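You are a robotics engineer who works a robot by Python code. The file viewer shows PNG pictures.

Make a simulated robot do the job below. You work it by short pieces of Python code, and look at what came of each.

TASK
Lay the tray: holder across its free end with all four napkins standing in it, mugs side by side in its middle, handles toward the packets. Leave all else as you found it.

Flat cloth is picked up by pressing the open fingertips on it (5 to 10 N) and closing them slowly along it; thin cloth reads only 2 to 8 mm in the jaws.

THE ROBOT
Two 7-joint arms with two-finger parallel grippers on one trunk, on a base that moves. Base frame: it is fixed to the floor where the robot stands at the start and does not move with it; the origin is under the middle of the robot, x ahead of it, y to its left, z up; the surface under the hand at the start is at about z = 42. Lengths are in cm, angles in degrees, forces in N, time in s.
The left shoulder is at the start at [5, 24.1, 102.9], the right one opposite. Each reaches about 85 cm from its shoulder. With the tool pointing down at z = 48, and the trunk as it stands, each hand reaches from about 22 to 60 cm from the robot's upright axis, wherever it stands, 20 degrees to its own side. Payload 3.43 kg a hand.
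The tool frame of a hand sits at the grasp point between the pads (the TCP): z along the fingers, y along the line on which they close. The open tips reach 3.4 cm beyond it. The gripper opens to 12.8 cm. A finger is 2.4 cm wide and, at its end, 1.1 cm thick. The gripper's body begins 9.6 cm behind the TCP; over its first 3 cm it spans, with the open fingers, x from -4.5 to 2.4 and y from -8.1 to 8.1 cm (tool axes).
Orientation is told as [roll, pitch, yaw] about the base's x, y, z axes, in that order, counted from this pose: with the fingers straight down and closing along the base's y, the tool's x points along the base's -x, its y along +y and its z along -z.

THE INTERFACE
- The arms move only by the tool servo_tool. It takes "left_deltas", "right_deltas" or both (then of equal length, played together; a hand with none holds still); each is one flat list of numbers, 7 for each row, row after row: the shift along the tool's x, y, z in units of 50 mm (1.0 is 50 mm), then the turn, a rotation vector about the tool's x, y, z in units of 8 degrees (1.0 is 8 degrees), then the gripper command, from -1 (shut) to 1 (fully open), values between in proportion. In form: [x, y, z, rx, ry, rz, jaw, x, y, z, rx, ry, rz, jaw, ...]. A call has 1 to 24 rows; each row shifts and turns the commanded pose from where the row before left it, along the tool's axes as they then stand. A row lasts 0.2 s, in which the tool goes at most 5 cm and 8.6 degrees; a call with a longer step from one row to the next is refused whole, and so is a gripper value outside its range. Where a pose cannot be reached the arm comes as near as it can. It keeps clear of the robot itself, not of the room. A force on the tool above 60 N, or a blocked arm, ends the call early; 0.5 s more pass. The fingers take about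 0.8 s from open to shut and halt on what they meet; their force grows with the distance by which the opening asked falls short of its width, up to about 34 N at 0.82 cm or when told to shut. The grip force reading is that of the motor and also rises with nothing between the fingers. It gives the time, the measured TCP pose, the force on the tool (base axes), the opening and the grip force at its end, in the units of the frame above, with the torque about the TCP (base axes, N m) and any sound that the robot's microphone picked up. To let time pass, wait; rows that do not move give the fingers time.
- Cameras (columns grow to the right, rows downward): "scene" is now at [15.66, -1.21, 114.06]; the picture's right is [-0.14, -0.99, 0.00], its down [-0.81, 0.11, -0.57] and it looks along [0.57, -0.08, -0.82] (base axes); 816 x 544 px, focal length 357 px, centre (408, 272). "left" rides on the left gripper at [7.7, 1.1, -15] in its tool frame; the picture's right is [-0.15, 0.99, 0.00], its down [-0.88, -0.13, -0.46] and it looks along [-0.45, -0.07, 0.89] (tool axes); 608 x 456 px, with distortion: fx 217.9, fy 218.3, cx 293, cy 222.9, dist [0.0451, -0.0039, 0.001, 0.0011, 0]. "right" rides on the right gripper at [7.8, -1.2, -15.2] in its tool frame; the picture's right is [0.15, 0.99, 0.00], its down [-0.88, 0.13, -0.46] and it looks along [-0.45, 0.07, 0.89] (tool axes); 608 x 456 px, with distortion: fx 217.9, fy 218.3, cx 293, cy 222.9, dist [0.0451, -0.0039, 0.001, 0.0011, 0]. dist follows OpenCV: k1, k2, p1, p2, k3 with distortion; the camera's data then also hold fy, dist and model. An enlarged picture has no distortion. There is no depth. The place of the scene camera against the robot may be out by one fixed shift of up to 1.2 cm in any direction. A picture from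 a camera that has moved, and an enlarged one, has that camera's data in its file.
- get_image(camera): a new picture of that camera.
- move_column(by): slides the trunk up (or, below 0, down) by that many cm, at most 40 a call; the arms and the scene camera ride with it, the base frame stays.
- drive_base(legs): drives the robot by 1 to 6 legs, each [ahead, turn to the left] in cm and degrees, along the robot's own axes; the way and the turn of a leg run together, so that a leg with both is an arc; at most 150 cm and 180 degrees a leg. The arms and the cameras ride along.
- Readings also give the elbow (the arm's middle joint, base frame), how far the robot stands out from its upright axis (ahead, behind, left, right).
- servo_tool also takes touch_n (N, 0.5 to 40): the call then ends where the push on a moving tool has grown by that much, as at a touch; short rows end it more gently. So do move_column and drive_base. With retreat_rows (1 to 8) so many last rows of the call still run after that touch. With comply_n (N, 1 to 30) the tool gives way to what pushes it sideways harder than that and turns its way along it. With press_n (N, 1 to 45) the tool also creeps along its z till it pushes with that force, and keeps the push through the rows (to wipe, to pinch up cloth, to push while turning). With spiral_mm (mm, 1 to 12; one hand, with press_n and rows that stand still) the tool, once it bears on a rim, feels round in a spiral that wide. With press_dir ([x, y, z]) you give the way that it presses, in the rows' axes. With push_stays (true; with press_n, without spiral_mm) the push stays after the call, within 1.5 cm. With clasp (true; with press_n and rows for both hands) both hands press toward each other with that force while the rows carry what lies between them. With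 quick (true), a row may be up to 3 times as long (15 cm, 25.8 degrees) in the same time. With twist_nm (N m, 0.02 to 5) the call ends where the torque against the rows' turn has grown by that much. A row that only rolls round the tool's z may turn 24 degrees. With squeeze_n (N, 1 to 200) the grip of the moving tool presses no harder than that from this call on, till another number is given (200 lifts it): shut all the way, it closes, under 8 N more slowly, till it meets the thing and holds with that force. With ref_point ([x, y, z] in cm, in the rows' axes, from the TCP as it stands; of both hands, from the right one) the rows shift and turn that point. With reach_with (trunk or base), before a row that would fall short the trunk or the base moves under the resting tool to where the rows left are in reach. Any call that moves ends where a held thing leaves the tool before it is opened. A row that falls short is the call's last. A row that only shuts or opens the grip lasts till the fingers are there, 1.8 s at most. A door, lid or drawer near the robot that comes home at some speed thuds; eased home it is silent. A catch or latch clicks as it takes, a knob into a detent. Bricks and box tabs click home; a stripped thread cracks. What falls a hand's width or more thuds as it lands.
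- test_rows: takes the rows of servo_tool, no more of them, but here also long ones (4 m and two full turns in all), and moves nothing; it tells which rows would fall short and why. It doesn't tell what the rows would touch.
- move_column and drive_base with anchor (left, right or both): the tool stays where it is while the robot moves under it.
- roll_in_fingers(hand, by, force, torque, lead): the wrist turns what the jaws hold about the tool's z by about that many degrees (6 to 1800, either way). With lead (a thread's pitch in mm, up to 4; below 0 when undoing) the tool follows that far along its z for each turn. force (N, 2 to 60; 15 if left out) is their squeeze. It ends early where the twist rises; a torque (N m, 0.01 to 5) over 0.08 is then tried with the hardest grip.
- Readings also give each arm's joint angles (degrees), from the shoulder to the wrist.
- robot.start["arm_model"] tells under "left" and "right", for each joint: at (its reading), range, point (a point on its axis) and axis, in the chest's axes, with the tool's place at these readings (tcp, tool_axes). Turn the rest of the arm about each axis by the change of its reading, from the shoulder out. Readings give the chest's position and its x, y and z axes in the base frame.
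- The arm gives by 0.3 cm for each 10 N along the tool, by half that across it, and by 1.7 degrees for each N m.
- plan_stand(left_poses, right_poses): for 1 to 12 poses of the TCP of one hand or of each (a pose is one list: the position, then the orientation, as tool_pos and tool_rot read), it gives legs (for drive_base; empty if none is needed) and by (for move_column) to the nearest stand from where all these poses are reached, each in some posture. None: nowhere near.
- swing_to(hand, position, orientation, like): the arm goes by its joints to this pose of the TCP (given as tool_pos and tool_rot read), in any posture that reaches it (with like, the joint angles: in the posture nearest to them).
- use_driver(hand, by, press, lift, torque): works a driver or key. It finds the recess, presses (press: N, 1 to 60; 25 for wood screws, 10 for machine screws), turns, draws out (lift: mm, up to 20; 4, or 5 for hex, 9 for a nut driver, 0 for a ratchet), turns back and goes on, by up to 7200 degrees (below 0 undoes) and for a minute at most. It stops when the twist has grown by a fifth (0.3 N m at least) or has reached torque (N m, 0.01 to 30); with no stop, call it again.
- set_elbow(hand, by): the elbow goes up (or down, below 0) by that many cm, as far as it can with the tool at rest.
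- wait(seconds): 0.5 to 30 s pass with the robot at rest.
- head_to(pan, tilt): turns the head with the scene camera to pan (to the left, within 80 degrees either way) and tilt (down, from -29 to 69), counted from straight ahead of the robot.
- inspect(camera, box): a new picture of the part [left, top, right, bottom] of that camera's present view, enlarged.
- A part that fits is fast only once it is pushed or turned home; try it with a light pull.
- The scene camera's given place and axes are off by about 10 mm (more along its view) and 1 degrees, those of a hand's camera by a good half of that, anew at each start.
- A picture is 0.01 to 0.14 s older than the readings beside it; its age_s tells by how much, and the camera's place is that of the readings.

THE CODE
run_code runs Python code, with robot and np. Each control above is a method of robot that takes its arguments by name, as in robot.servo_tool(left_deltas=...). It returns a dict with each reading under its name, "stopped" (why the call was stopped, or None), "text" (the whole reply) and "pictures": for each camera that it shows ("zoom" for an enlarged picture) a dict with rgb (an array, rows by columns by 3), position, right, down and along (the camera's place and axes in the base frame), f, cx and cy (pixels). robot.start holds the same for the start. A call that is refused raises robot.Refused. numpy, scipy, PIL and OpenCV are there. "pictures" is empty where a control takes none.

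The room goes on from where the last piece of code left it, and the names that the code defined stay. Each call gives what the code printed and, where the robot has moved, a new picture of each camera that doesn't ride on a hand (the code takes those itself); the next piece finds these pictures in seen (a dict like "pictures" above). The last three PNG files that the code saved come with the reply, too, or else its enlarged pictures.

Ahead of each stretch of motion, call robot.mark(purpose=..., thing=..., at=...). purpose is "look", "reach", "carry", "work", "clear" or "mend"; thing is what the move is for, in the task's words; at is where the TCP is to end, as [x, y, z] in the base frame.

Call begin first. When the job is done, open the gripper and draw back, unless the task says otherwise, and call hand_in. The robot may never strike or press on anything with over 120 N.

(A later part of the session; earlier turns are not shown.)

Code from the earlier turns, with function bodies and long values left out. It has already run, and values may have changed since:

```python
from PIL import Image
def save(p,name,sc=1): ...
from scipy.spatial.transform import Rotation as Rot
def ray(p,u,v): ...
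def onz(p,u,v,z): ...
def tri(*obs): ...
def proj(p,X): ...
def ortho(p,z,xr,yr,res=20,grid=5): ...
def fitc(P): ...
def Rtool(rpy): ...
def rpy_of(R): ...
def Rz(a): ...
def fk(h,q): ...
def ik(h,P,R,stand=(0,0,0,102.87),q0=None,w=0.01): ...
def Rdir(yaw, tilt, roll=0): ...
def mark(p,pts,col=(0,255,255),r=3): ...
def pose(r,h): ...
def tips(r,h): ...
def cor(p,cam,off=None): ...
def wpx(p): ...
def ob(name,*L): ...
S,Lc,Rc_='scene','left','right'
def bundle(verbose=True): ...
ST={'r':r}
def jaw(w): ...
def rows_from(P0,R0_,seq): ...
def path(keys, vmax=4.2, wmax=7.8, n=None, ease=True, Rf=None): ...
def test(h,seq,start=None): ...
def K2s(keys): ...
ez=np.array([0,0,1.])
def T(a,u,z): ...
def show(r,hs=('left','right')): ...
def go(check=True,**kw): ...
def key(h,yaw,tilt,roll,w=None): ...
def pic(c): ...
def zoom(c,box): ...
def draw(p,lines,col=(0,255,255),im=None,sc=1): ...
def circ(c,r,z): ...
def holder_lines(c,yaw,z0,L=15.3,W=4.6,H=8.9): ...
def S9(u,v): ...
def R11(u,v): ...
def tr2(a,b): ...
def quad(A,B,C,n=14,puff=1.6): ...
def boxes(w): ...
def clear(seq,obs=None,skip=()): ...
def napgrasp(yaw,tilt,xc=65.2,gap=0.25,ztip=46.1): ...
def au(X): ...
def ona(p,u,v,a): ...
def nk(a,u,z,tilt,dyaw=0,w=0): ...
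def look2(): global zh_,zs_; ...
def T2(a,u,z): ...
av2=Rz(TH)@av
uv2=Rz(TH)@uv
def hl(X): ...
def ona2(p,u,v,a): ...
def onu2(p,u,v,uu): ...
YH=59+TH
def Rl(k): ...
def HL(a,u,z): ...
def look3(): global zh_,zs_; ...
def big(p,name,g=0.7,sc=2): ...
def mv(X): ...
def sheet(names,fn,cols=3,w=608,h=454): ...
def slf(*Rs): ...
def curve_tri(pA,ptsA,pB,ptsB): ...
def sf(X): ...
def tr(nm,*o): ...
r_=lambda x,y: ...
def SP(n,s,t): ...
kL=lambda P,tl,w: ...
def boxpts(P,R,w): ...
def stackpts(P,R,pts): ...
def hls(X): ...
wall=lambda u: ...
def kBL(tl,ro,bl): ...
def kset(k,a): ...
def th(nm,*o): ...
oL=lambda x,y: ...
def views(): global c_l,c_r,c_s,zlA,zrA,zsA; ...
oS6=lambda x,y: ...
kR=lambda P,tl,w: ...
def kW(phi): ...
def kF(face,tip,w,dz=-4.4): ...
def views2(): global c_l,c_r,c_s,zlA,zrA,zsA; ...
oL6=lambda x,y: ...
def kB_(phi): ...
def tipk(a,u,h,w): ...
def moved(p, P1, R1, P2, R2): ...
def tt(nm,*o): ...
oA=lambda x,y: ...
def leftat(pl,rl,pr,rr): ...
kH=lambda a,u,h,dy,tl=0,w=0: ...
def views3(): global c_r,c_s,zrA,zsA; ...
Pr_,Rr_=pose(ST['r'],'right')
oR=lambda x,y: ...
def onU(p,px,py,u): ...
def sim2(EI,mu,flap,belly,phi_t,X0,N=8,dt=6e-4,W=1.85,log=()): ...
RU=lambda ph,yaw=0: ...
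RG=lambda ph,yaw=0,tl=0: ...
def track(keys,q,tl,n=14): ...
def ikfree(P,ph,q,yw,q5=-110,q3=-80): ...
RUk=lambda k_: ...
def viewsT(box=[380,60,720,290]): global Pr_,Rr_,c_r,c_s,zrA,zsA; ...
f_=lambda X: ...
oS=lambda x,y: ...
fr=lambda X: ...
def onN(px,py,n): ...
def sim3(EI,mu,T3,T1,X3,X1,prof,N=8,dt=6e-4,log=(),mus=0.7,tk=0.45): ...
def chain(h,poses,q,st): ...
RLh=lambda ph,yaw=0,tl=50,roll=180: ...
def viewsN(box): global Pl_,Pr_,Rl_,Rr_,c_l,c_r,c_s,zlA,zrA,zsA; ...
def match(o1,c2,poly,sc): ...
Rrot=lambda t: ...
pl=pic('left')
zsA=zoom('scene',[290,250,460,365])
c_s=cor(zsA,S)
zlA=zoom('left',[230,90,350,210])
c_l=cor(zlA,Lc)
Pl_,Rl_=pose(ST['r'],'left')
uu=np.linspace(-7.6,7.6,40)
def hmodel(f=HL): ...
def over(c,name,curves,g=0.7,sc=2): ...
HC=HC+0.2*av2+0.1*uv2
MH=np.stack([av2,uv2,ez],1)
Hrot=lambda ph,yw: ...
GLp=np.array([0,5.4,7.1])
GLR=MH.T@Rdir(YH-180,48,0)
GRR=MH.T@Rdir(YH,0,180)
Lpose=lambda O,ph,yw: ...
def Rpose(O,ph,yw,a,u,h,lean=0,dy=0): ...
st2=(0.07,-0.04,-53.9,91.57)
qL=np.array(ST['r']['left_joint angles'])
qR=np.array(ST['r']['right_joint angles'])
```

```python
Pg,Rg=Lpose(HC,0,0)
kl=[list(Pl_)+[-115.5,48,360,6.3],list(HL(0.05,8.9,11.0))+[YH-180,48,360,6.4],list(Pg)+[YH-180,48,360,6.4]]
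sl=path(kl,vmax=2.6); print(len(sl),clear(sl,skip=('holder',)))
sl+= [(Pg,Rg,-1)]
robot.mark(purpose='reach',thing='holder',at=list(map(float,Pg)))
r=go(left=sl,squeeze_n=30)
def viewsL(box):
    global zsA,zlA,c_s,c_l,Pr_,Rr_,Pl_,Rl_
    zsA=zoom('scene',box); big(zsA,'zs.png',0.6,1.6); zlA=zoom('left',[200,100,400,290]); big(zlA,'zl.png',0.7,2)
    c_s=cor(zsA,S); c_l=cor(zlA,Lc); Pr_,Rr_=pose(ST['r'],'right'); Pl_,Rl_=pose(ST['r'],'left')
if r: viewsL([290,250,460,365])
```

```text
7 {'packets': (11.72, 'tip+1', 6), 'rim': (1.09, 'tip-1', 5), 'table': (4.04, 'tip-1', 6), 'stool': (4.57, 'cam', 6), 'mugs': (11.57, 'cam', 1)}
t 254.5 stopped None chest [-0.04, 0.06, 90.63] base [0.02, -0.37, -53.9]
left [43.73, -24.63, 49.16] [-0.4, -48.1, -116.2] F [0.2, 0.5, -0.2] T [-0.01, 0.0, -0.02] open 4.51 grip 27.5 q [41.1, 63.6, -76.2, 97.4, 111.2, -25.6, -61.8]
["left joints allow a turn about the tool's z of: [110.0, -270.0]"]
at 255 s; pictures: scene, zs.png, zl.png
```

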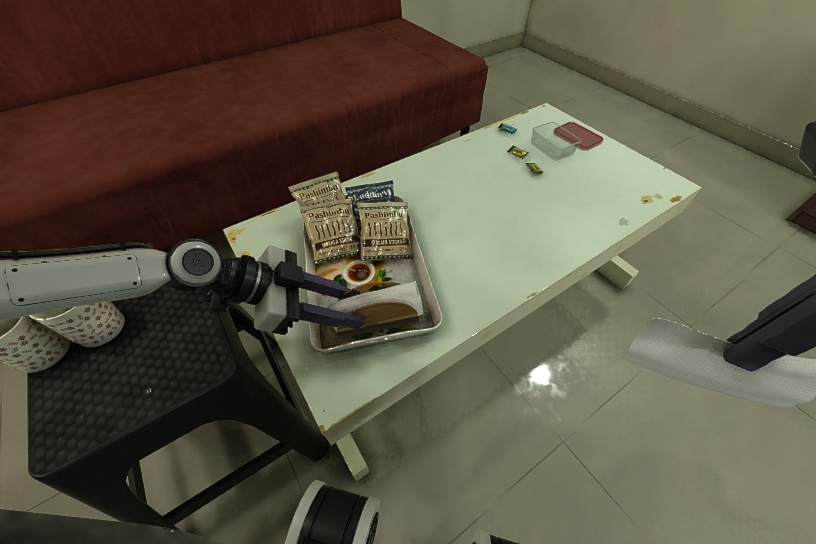

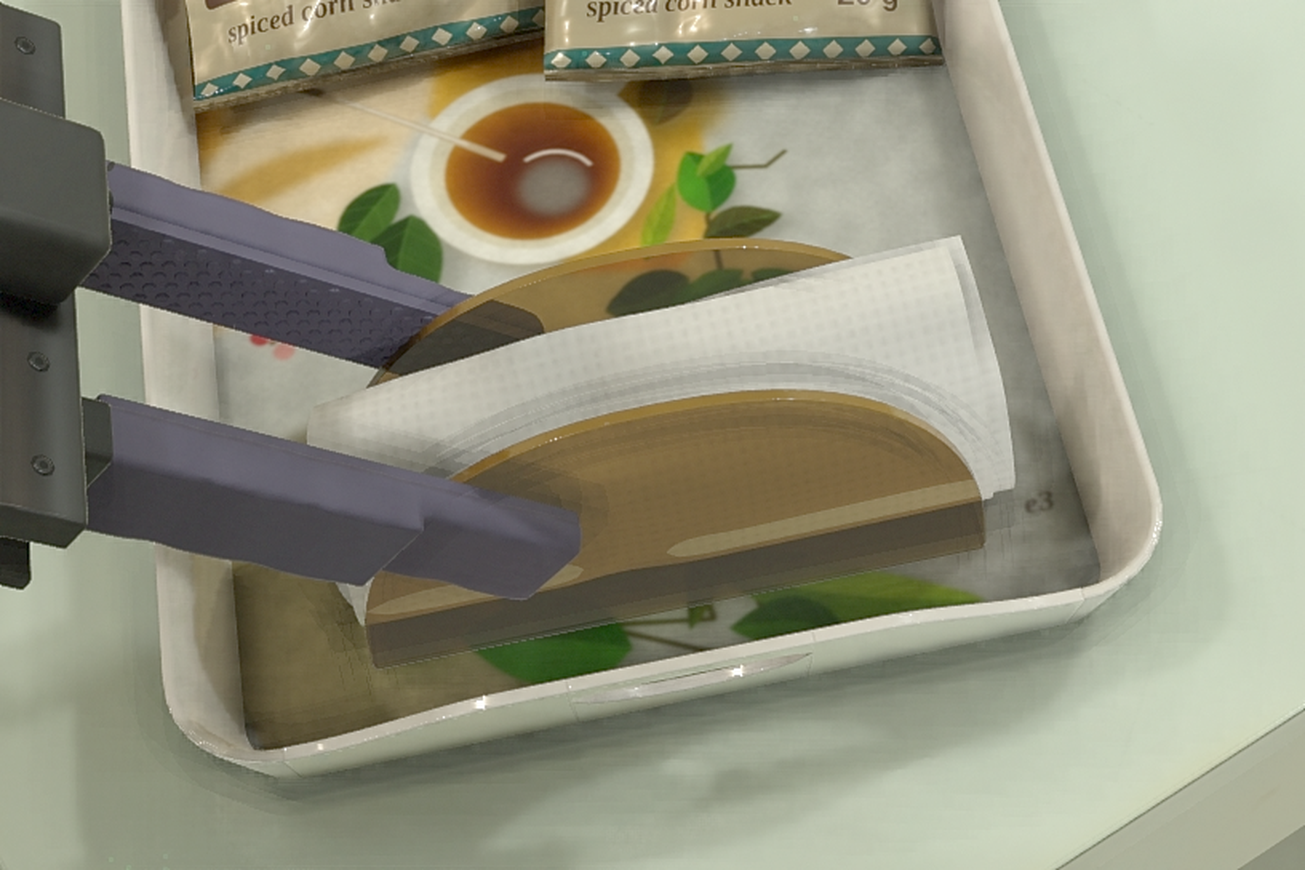

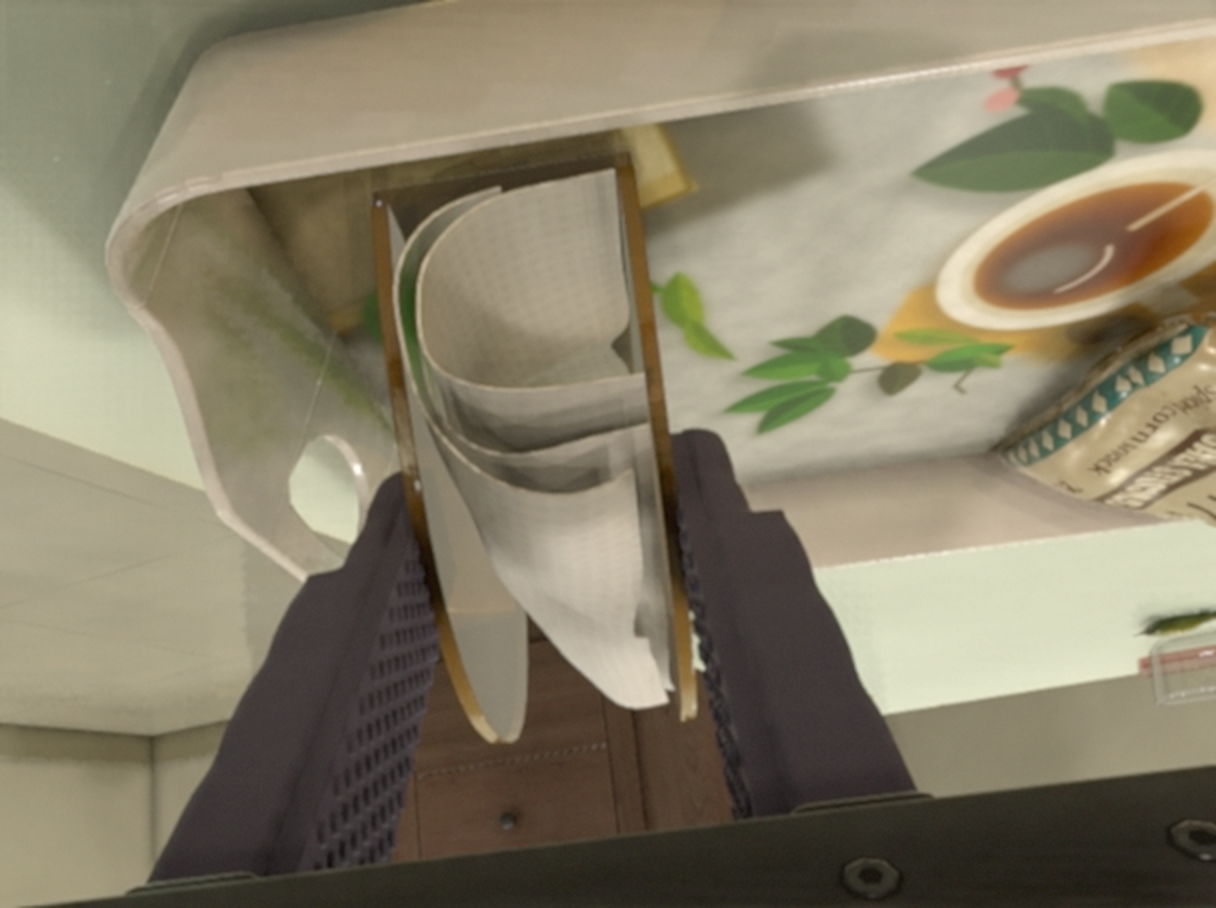

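```python
GLp=MH.T@(Pl_-HC); print(GLp); HC=HC+GLp[0]*av2; GLp[0]=0; HCt=HC.copy(); PLt,RLt=Pl_.copy(),Rl_.copy()
def Lseq(keys,**kw):
    # keys: holder origin x,y,z, tip angle, yaw ; timed by the tool's own path
    kk=[list(Lpose(k_[:3],k_[3],k_[4])[0])+[k_[3],k_[4],0,0] for k_ in keys]
    return path(kk,Rf=lambda k_:Hrot(k_[3],k_[4])@GLR,**kw)
sl=Lseq([list(HC)+[0,0],list(HC+[0.3,-0.3,6.5])+[5,0],[44,-35,58,45,7],[44,-38,63,80,10],[44,-38,64,106,10]]); print(len(sl))
print(clear(sl[2:],skip=('holder',)))
sr=path([list(Pr_)+[21,0,180,0],[19,-43,77,YH+5,0,180,0]],n=len(sl))
robot.mark(purpose='mend',thing='napkins',at=list(map(float,sl[-1][0])))
r=go(left=sl,right=sr)
if r: viewsL([330,170,570,330])
```

```text
[0.0127816 5.3079686 7.06     ]
17
{'packets': (18.0, 'tip+1', 0), 'rim': (6.18, 'body', 14), 'table': (9.13, 'body', 14), 'stool': (12.35, 'cam', 0), 'mugs': (18.43, 'cam', 0)}
t 258.4 stopped None chest [0.05, -0.08, 90.86] base [0.02, -0.37, -53.9]
left [38.91, -30.98, 62.17] [100.7, 11.9, -153.3] F [1.6, -0.1, -0.8] T [0.04, 0.04, -0.02] open 4.51 grip 27.1 q [23.1, 43.1, -79.5, 108.0, -79.9, -64.5, 14.0]
right [19.09, -42.98, 77.13] [0.0, -0.2, -111.7] F [0.2, 1.0, -0.2] T [0.0, -0.01, -0.01] open 0.18 grip 20.3 q [96.8, 27.1, -81.0, 94.2, -83.1, 101.7, -53.9]
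["left joints allow a turn about the tool's z of: [190.0, -160.0]", "right joints allow a turn about the tool's z of: [230.0, -110.0]"]
at 259 s; pictures: scene, zs.png, zl.png
```

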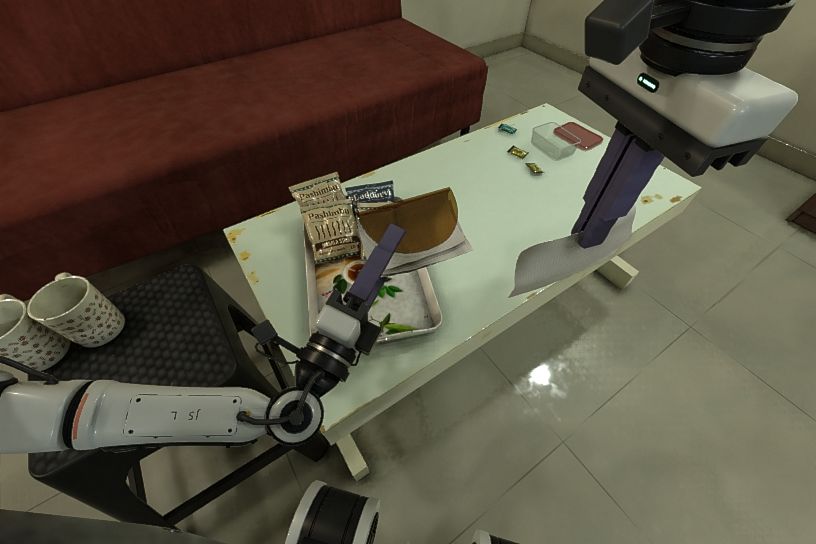

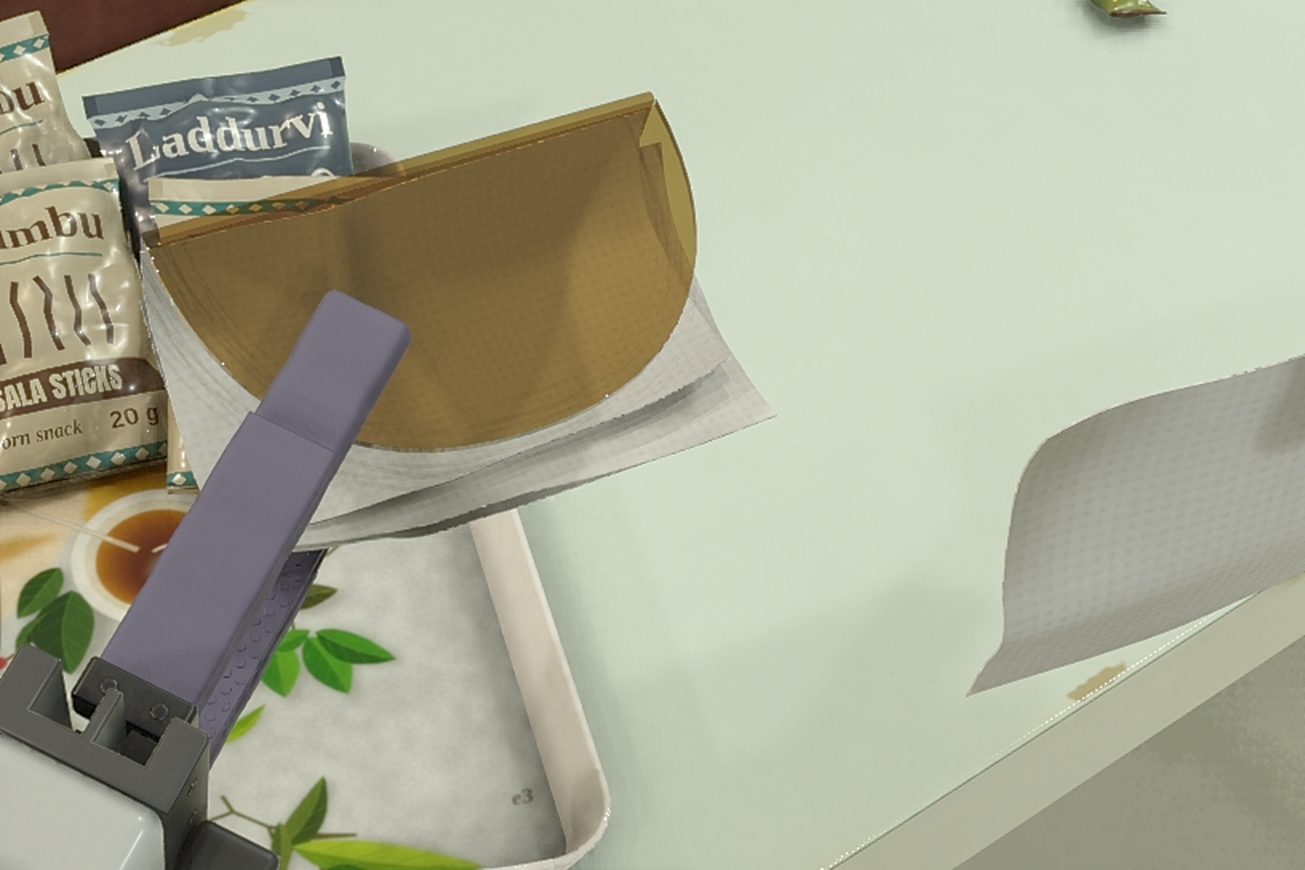

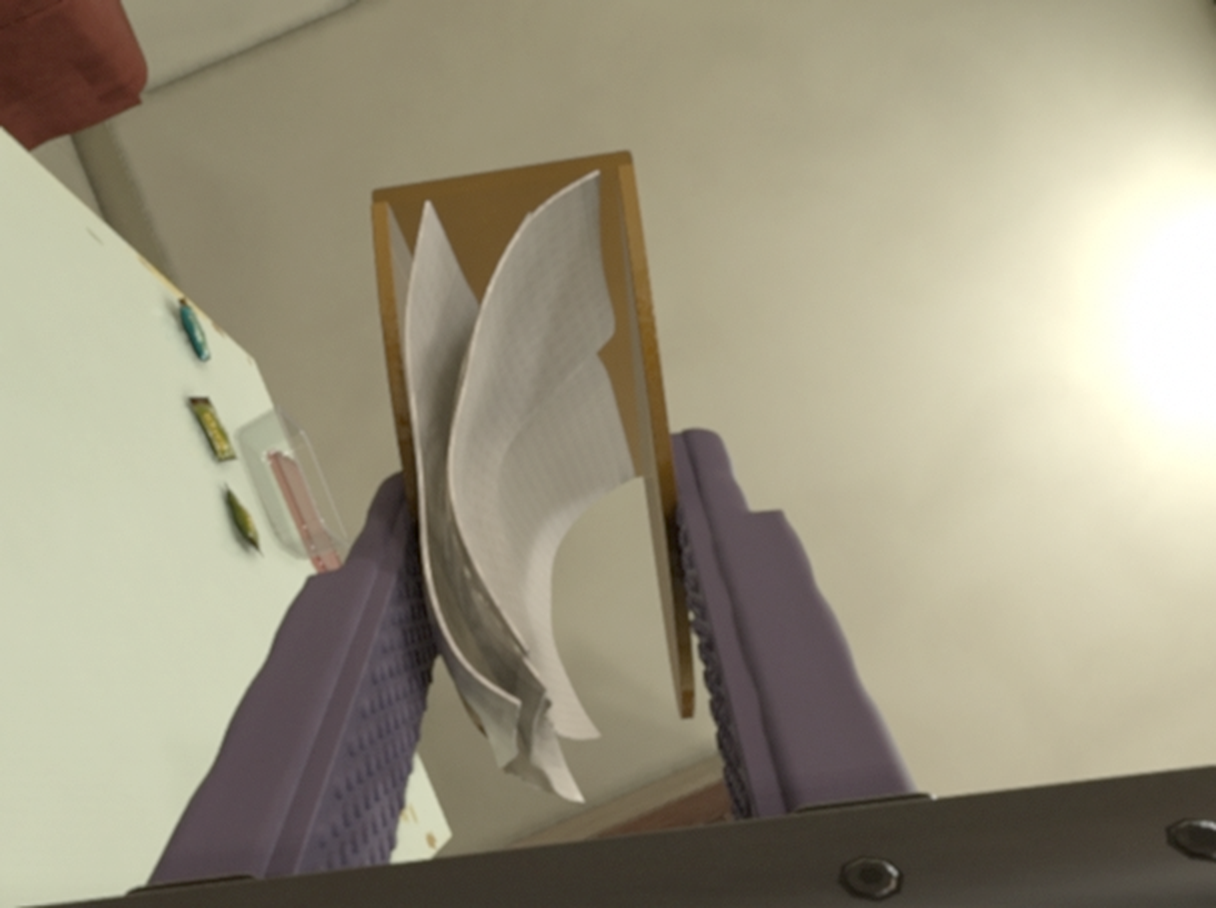

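```python
viewsL([335,175,495,290])
```

```text
at 261 s; pictures: zs.png, zl.png
```

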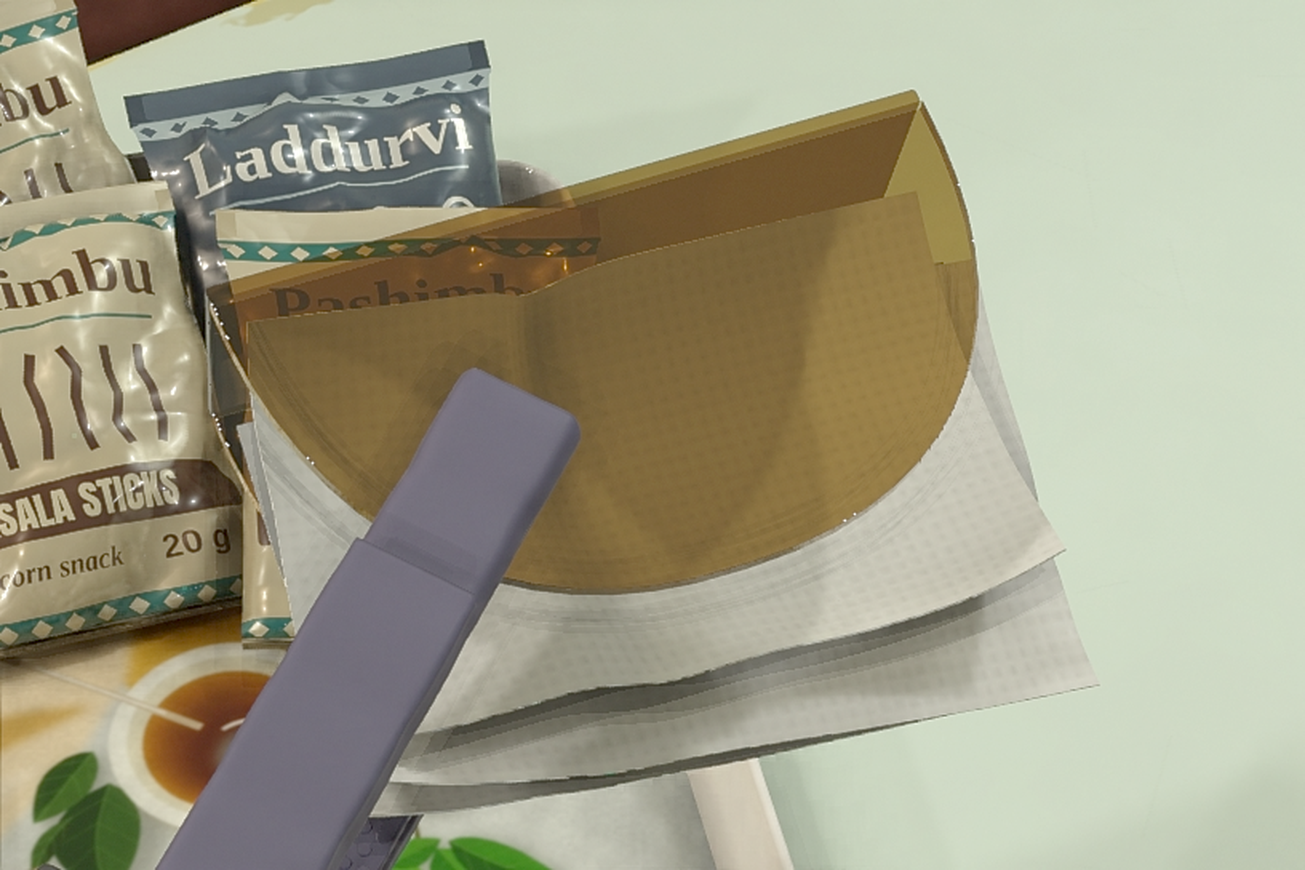

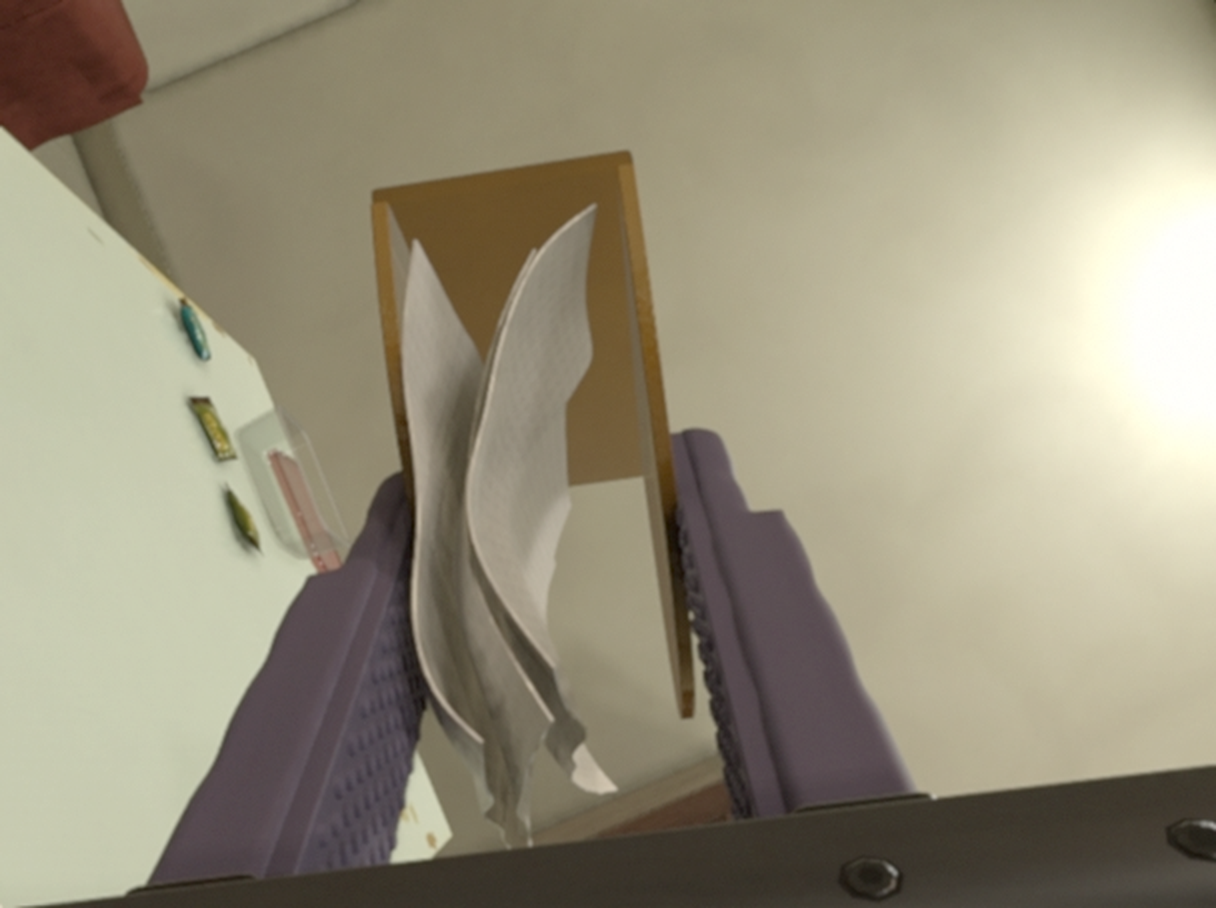

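```python
OM=np.array([44,-38,61.]); YW=10
sl=Lseq([[44,-38,64,106,10],[44,-38,62.5,78,10],list(OM)+[52,10]],wmax=8.3); print(len(sl))
robot.mark(purpose='mend',thing='napkins',at=list(map(float,sl[-1][0])))
r=go(left=sl)
if r: viewsL([335,175,495,290])
```

```text
9
t 262.8 stopped None chest [-0.05, 0.05, 90.77] base [0.02, -0.37, -53.9]
left [40.08, -31.12, 65.36] [63.0, -26.9, -147.7] F [0.4, -0.2, -0.6] T [0.0, 0.04, 0.0] open 4.51 grip 28.3 q [32.7, 53.6, -65.0, 132.2, -8.4, -58.2, 10.0]
["left joints allow a turn about the tool's z of: [240.0, -210.0]"]
at 263 s; pictures: scene, zs.png, zl.png
```

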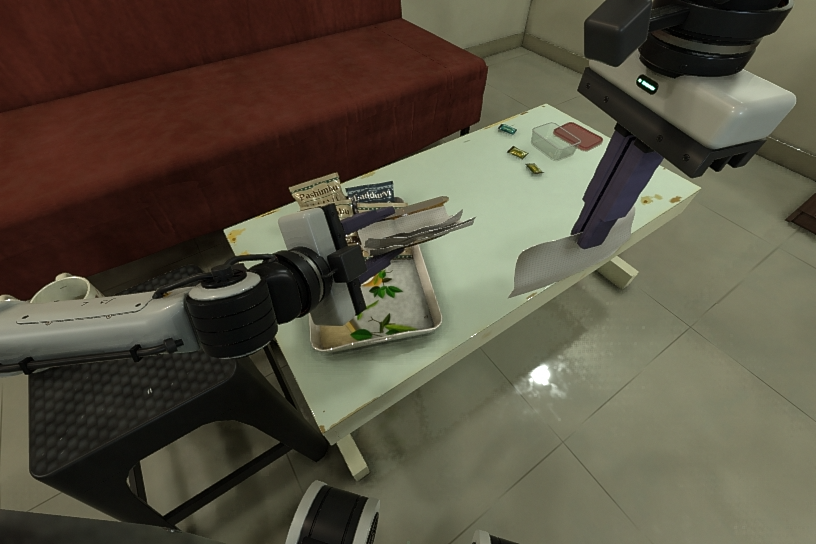

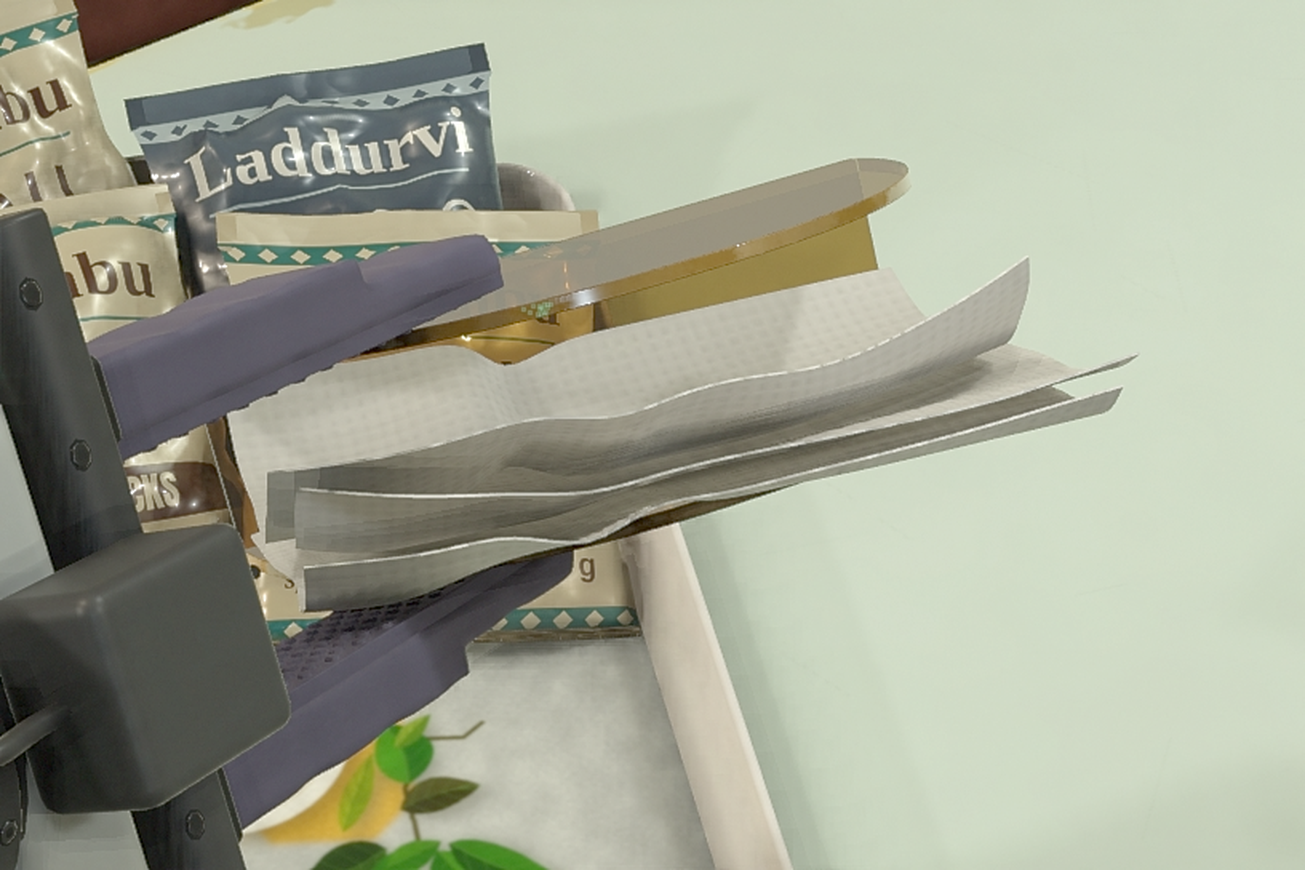

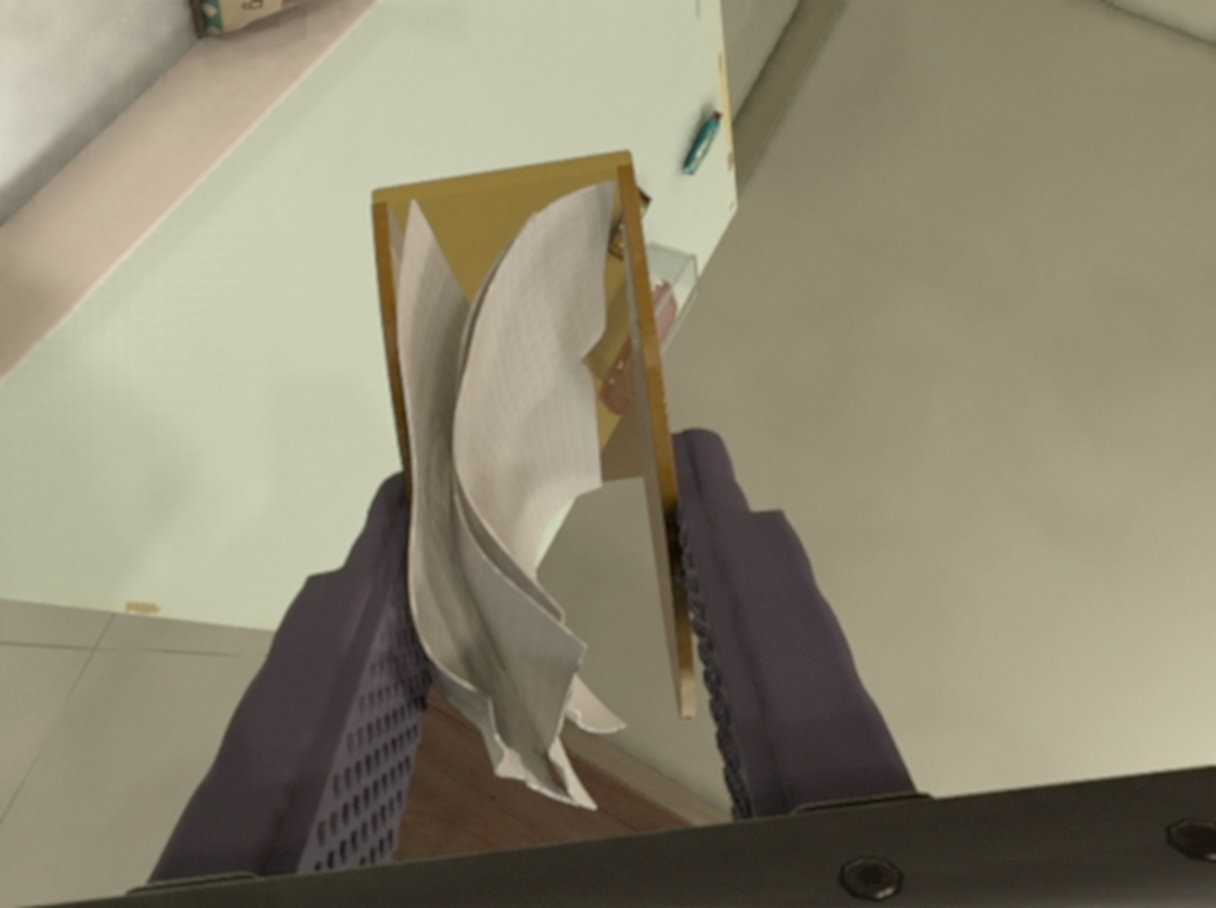

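```python
viewsL([335,175,495,290])
def Hpose():
    P,R=pose(ST['r'],'left'); H=R@GLR.T; return P-H@GLp,H
Oh,Hh=Hpose()
hm=lambda: hmodel(lambda a,u,h:Oh+Hh@np.array([a,u,h]))
over(c_l,'zl.png',hm()); over(c_s,'zs.png',hm(),0.6,1.6)
def tq(nm,*o):
    X,e=tri(*o); q=(X-Oh)@Hh; print(nm,q.round(2),e); return q
```

```text
at 263 s; pictures: zl.png, zs.png
```

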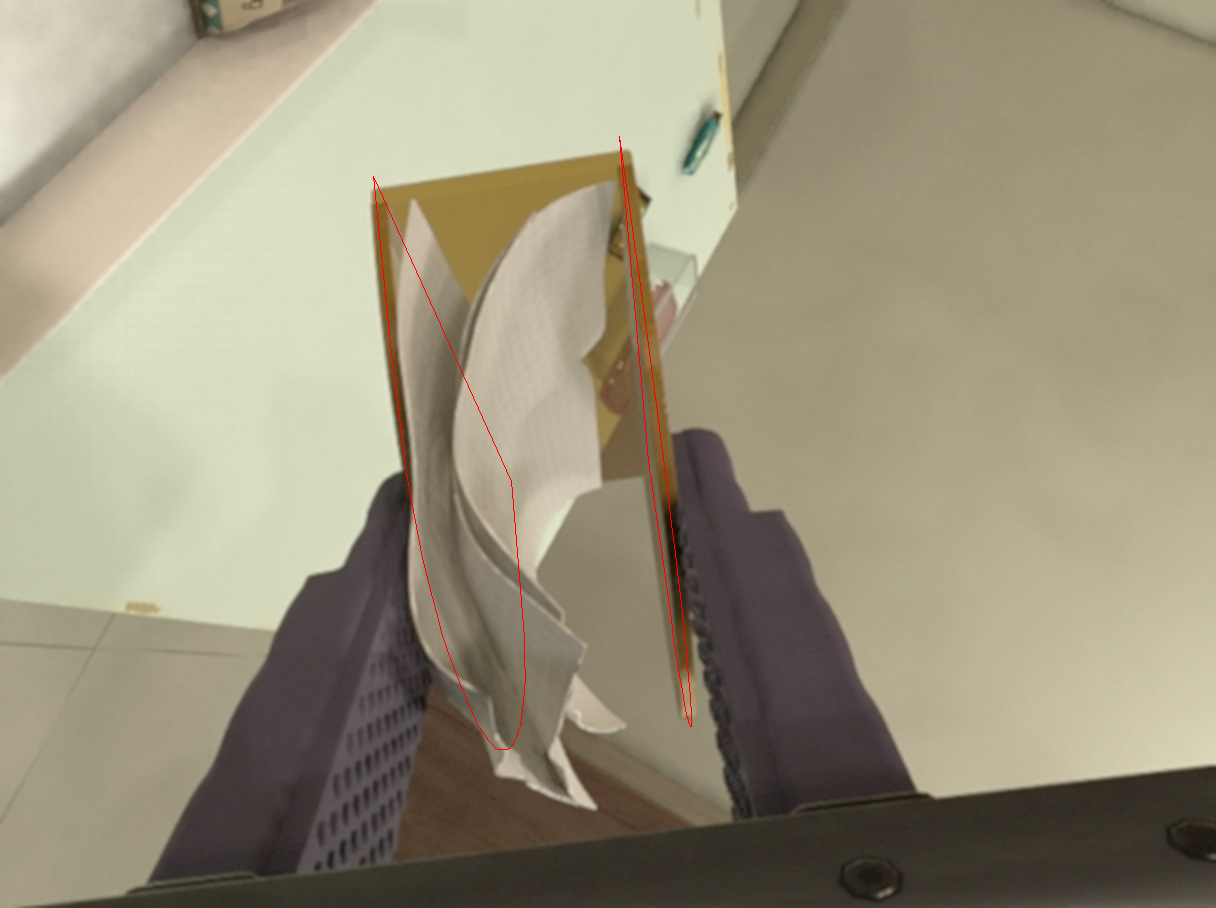

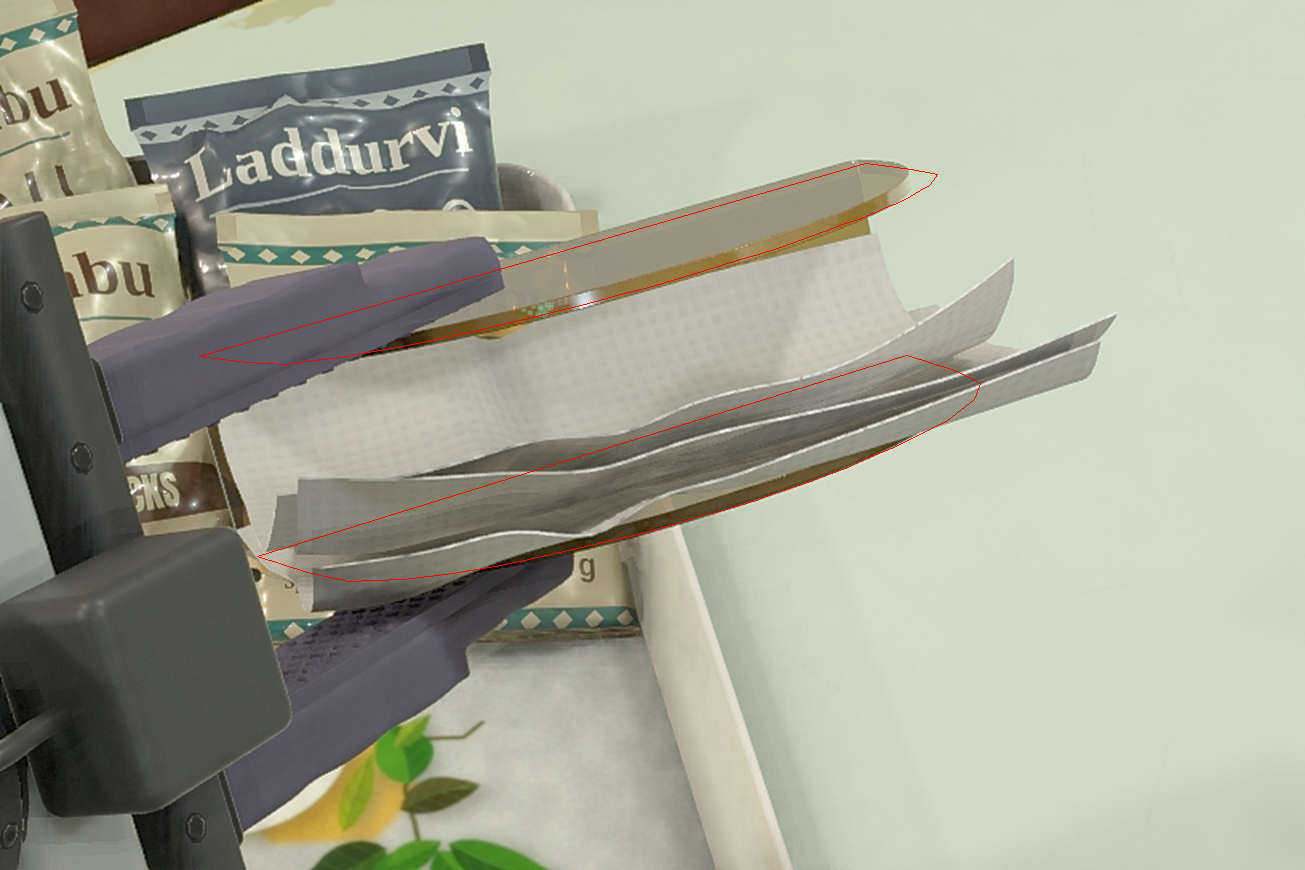

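```python
r=robot.wait(seconds=0.5); ST['r']=r
viewsL([335,175,495,290])
```

```text
at 264 s; pictures: scene, zs.png, zl.png
```

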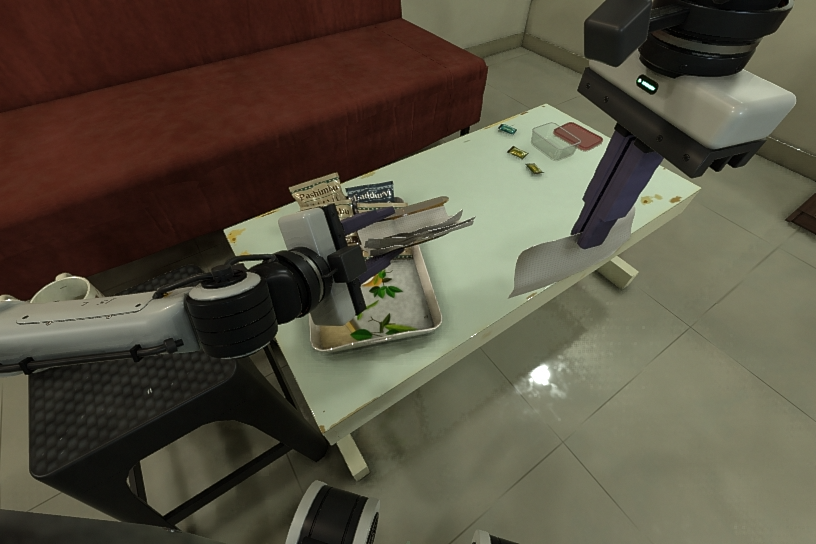

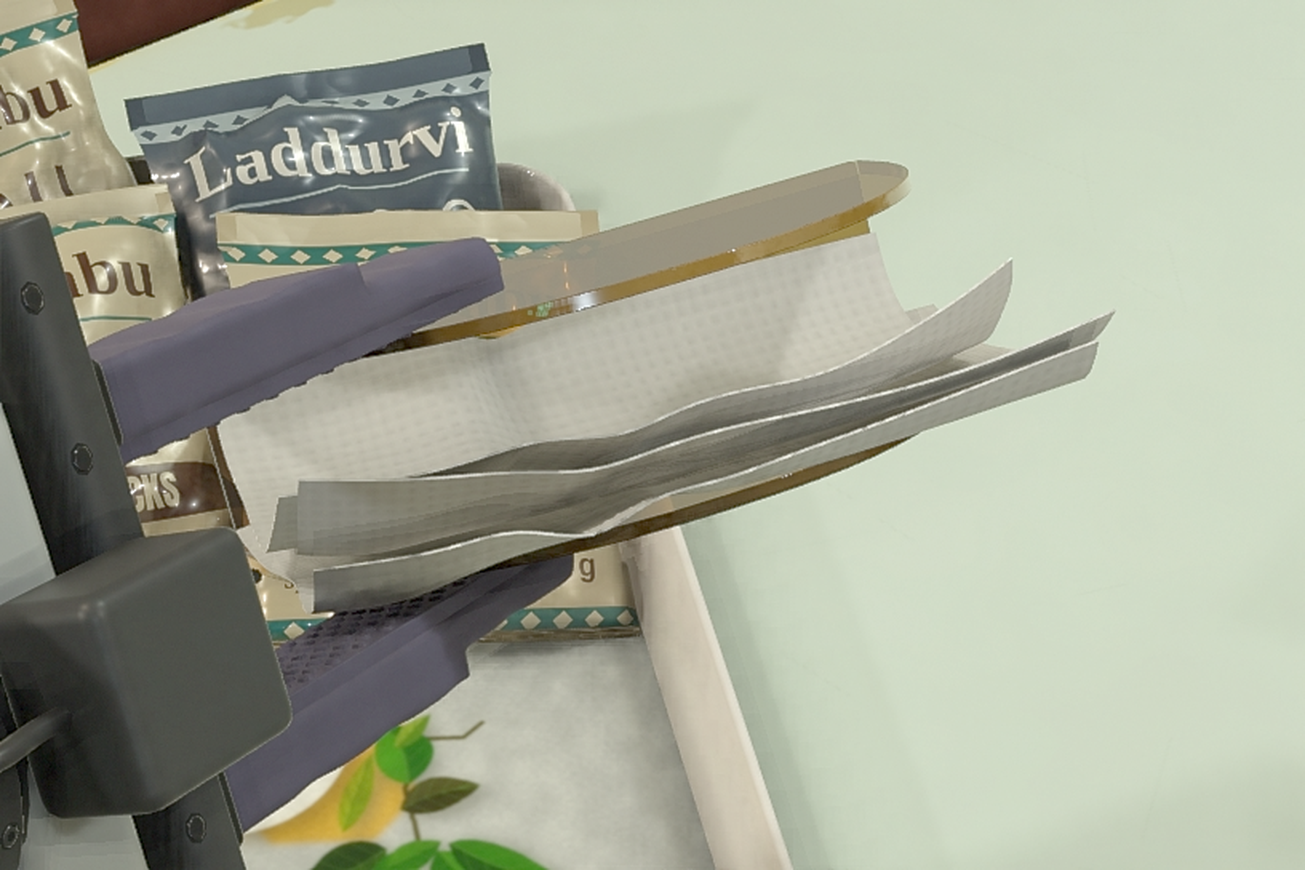

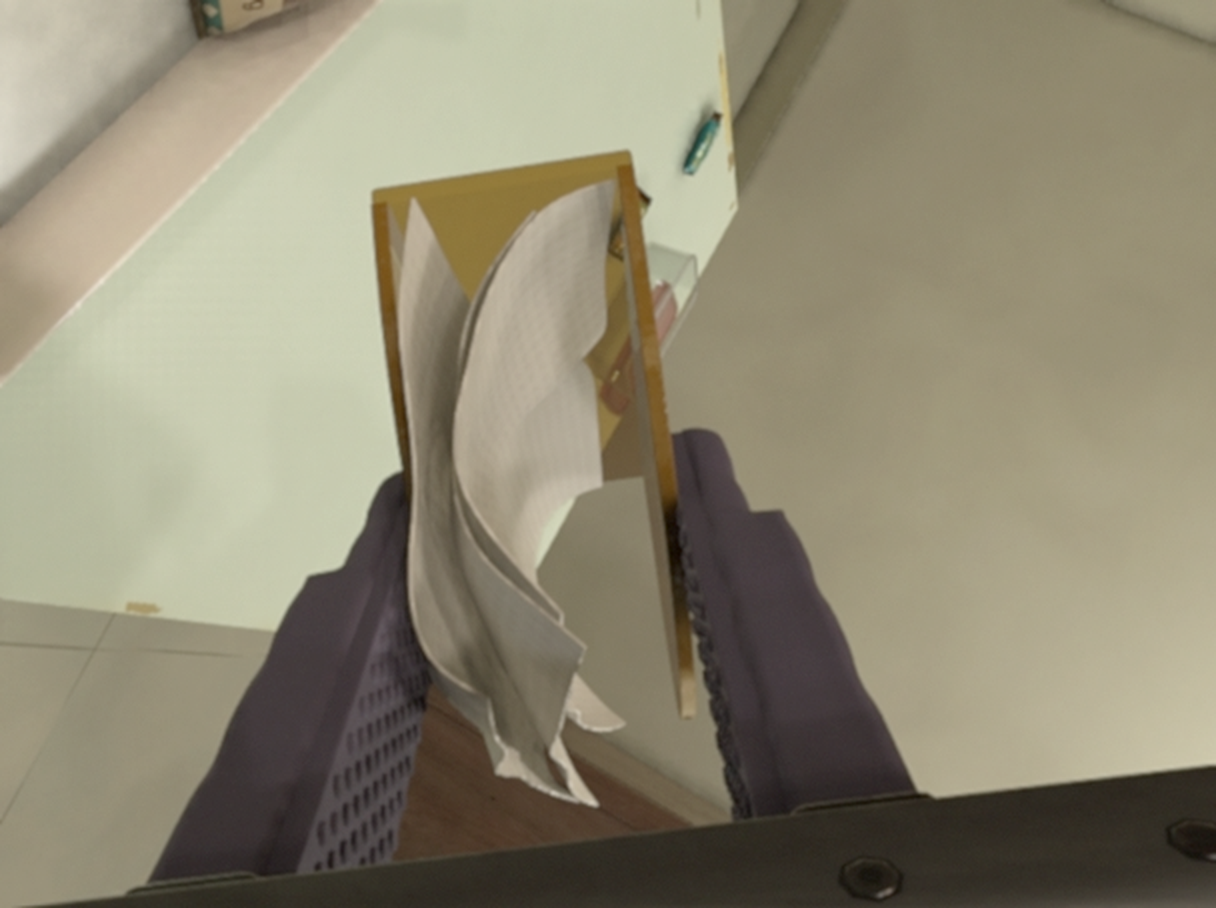

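```python
Oh,Hh=Hpose()
tq('n4 TR',oS(1013,258),oL(626,725)); tq('n3 TR',oS(1115,311),oL(599,805)); tq('n2 TR',oS(1098,342),oL(560,800))
tq('n4 TL',oS(279,498),oL(563,612)); tq('n3 TL',oS(300,481),oL(586,647)); tq('n2 TL',oS(314,571),oL(492,698))
tq('n4 BR',oS(876,234),oL(601,487)); tq('n4 BL',oS(219,425),oL(613,181))
tq('holder far BR',oS(858,163),oL(645,477))
def onH(c,px,py,sc,ax,val):
    o=np.array(c['position']); d=ray(c,px/sc,py/sc); d=d[1] if isinstance(d,tuple) else d
    return ((o+d*((val-(o-Oh)@Hh[:,ax])/(d@Hh[:,ax]))-Oh)@Hh).round(2)
for p_ in ((410,476),(540,443),(620,433),(700,402),(820,373),(900,335)): print(p_,onH(c_s,*p_,1.6,2,8.4),onH(c_s,*p_,1.6,2,10))
```

```text
n4 TR [ 0.58 -6.72  8.11] [0.06, 0.06]
n3 TR [-0.54 -7.53 10.19] [0.02, 0.02]
n2 TR [-1.34 -7.22  9.9 ] [0.29, 0.29]
n4 TL [0.37 8.17 8.34] [0.0, 0.0]
n3 TL [0.62 7.81 8.82] [0.01, 0.01]
n2 TL [-0.83  8.12  9.45] [0.02, 0.02]
n4 BR [ 0.72 -7.17  0.76] [0.07, 0.07]
n4 BL [1.44 7.86 1.19] [0.54, 0.54]
holder far BR [ 2.17 -7.19  0.62] [0.17, 0.17]
(410, 476) [0.07 5.8  8.4 ] [ 0.36  6.14 10.  ]
(540, 443) [-0.05  3.31  8.4 ] [ 0.24  3.74 10.  ]
(620, 433) [-0.3  1.8  8.4] [-0.01  2.28 10.  ]
(700, 402) [-0.19  0.16  8.4 ] [ 0.1   0.69 10.  ]
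(820, 373) [-0.33 -2.27  8.4 ] [-0.03 -1.65 10.  ]
(900, 335) [-0.09 -4.    8.4 ] [ 0.2  -3.32 10.  ]
at 264 s; pictures: none, as the robot has not moved
```

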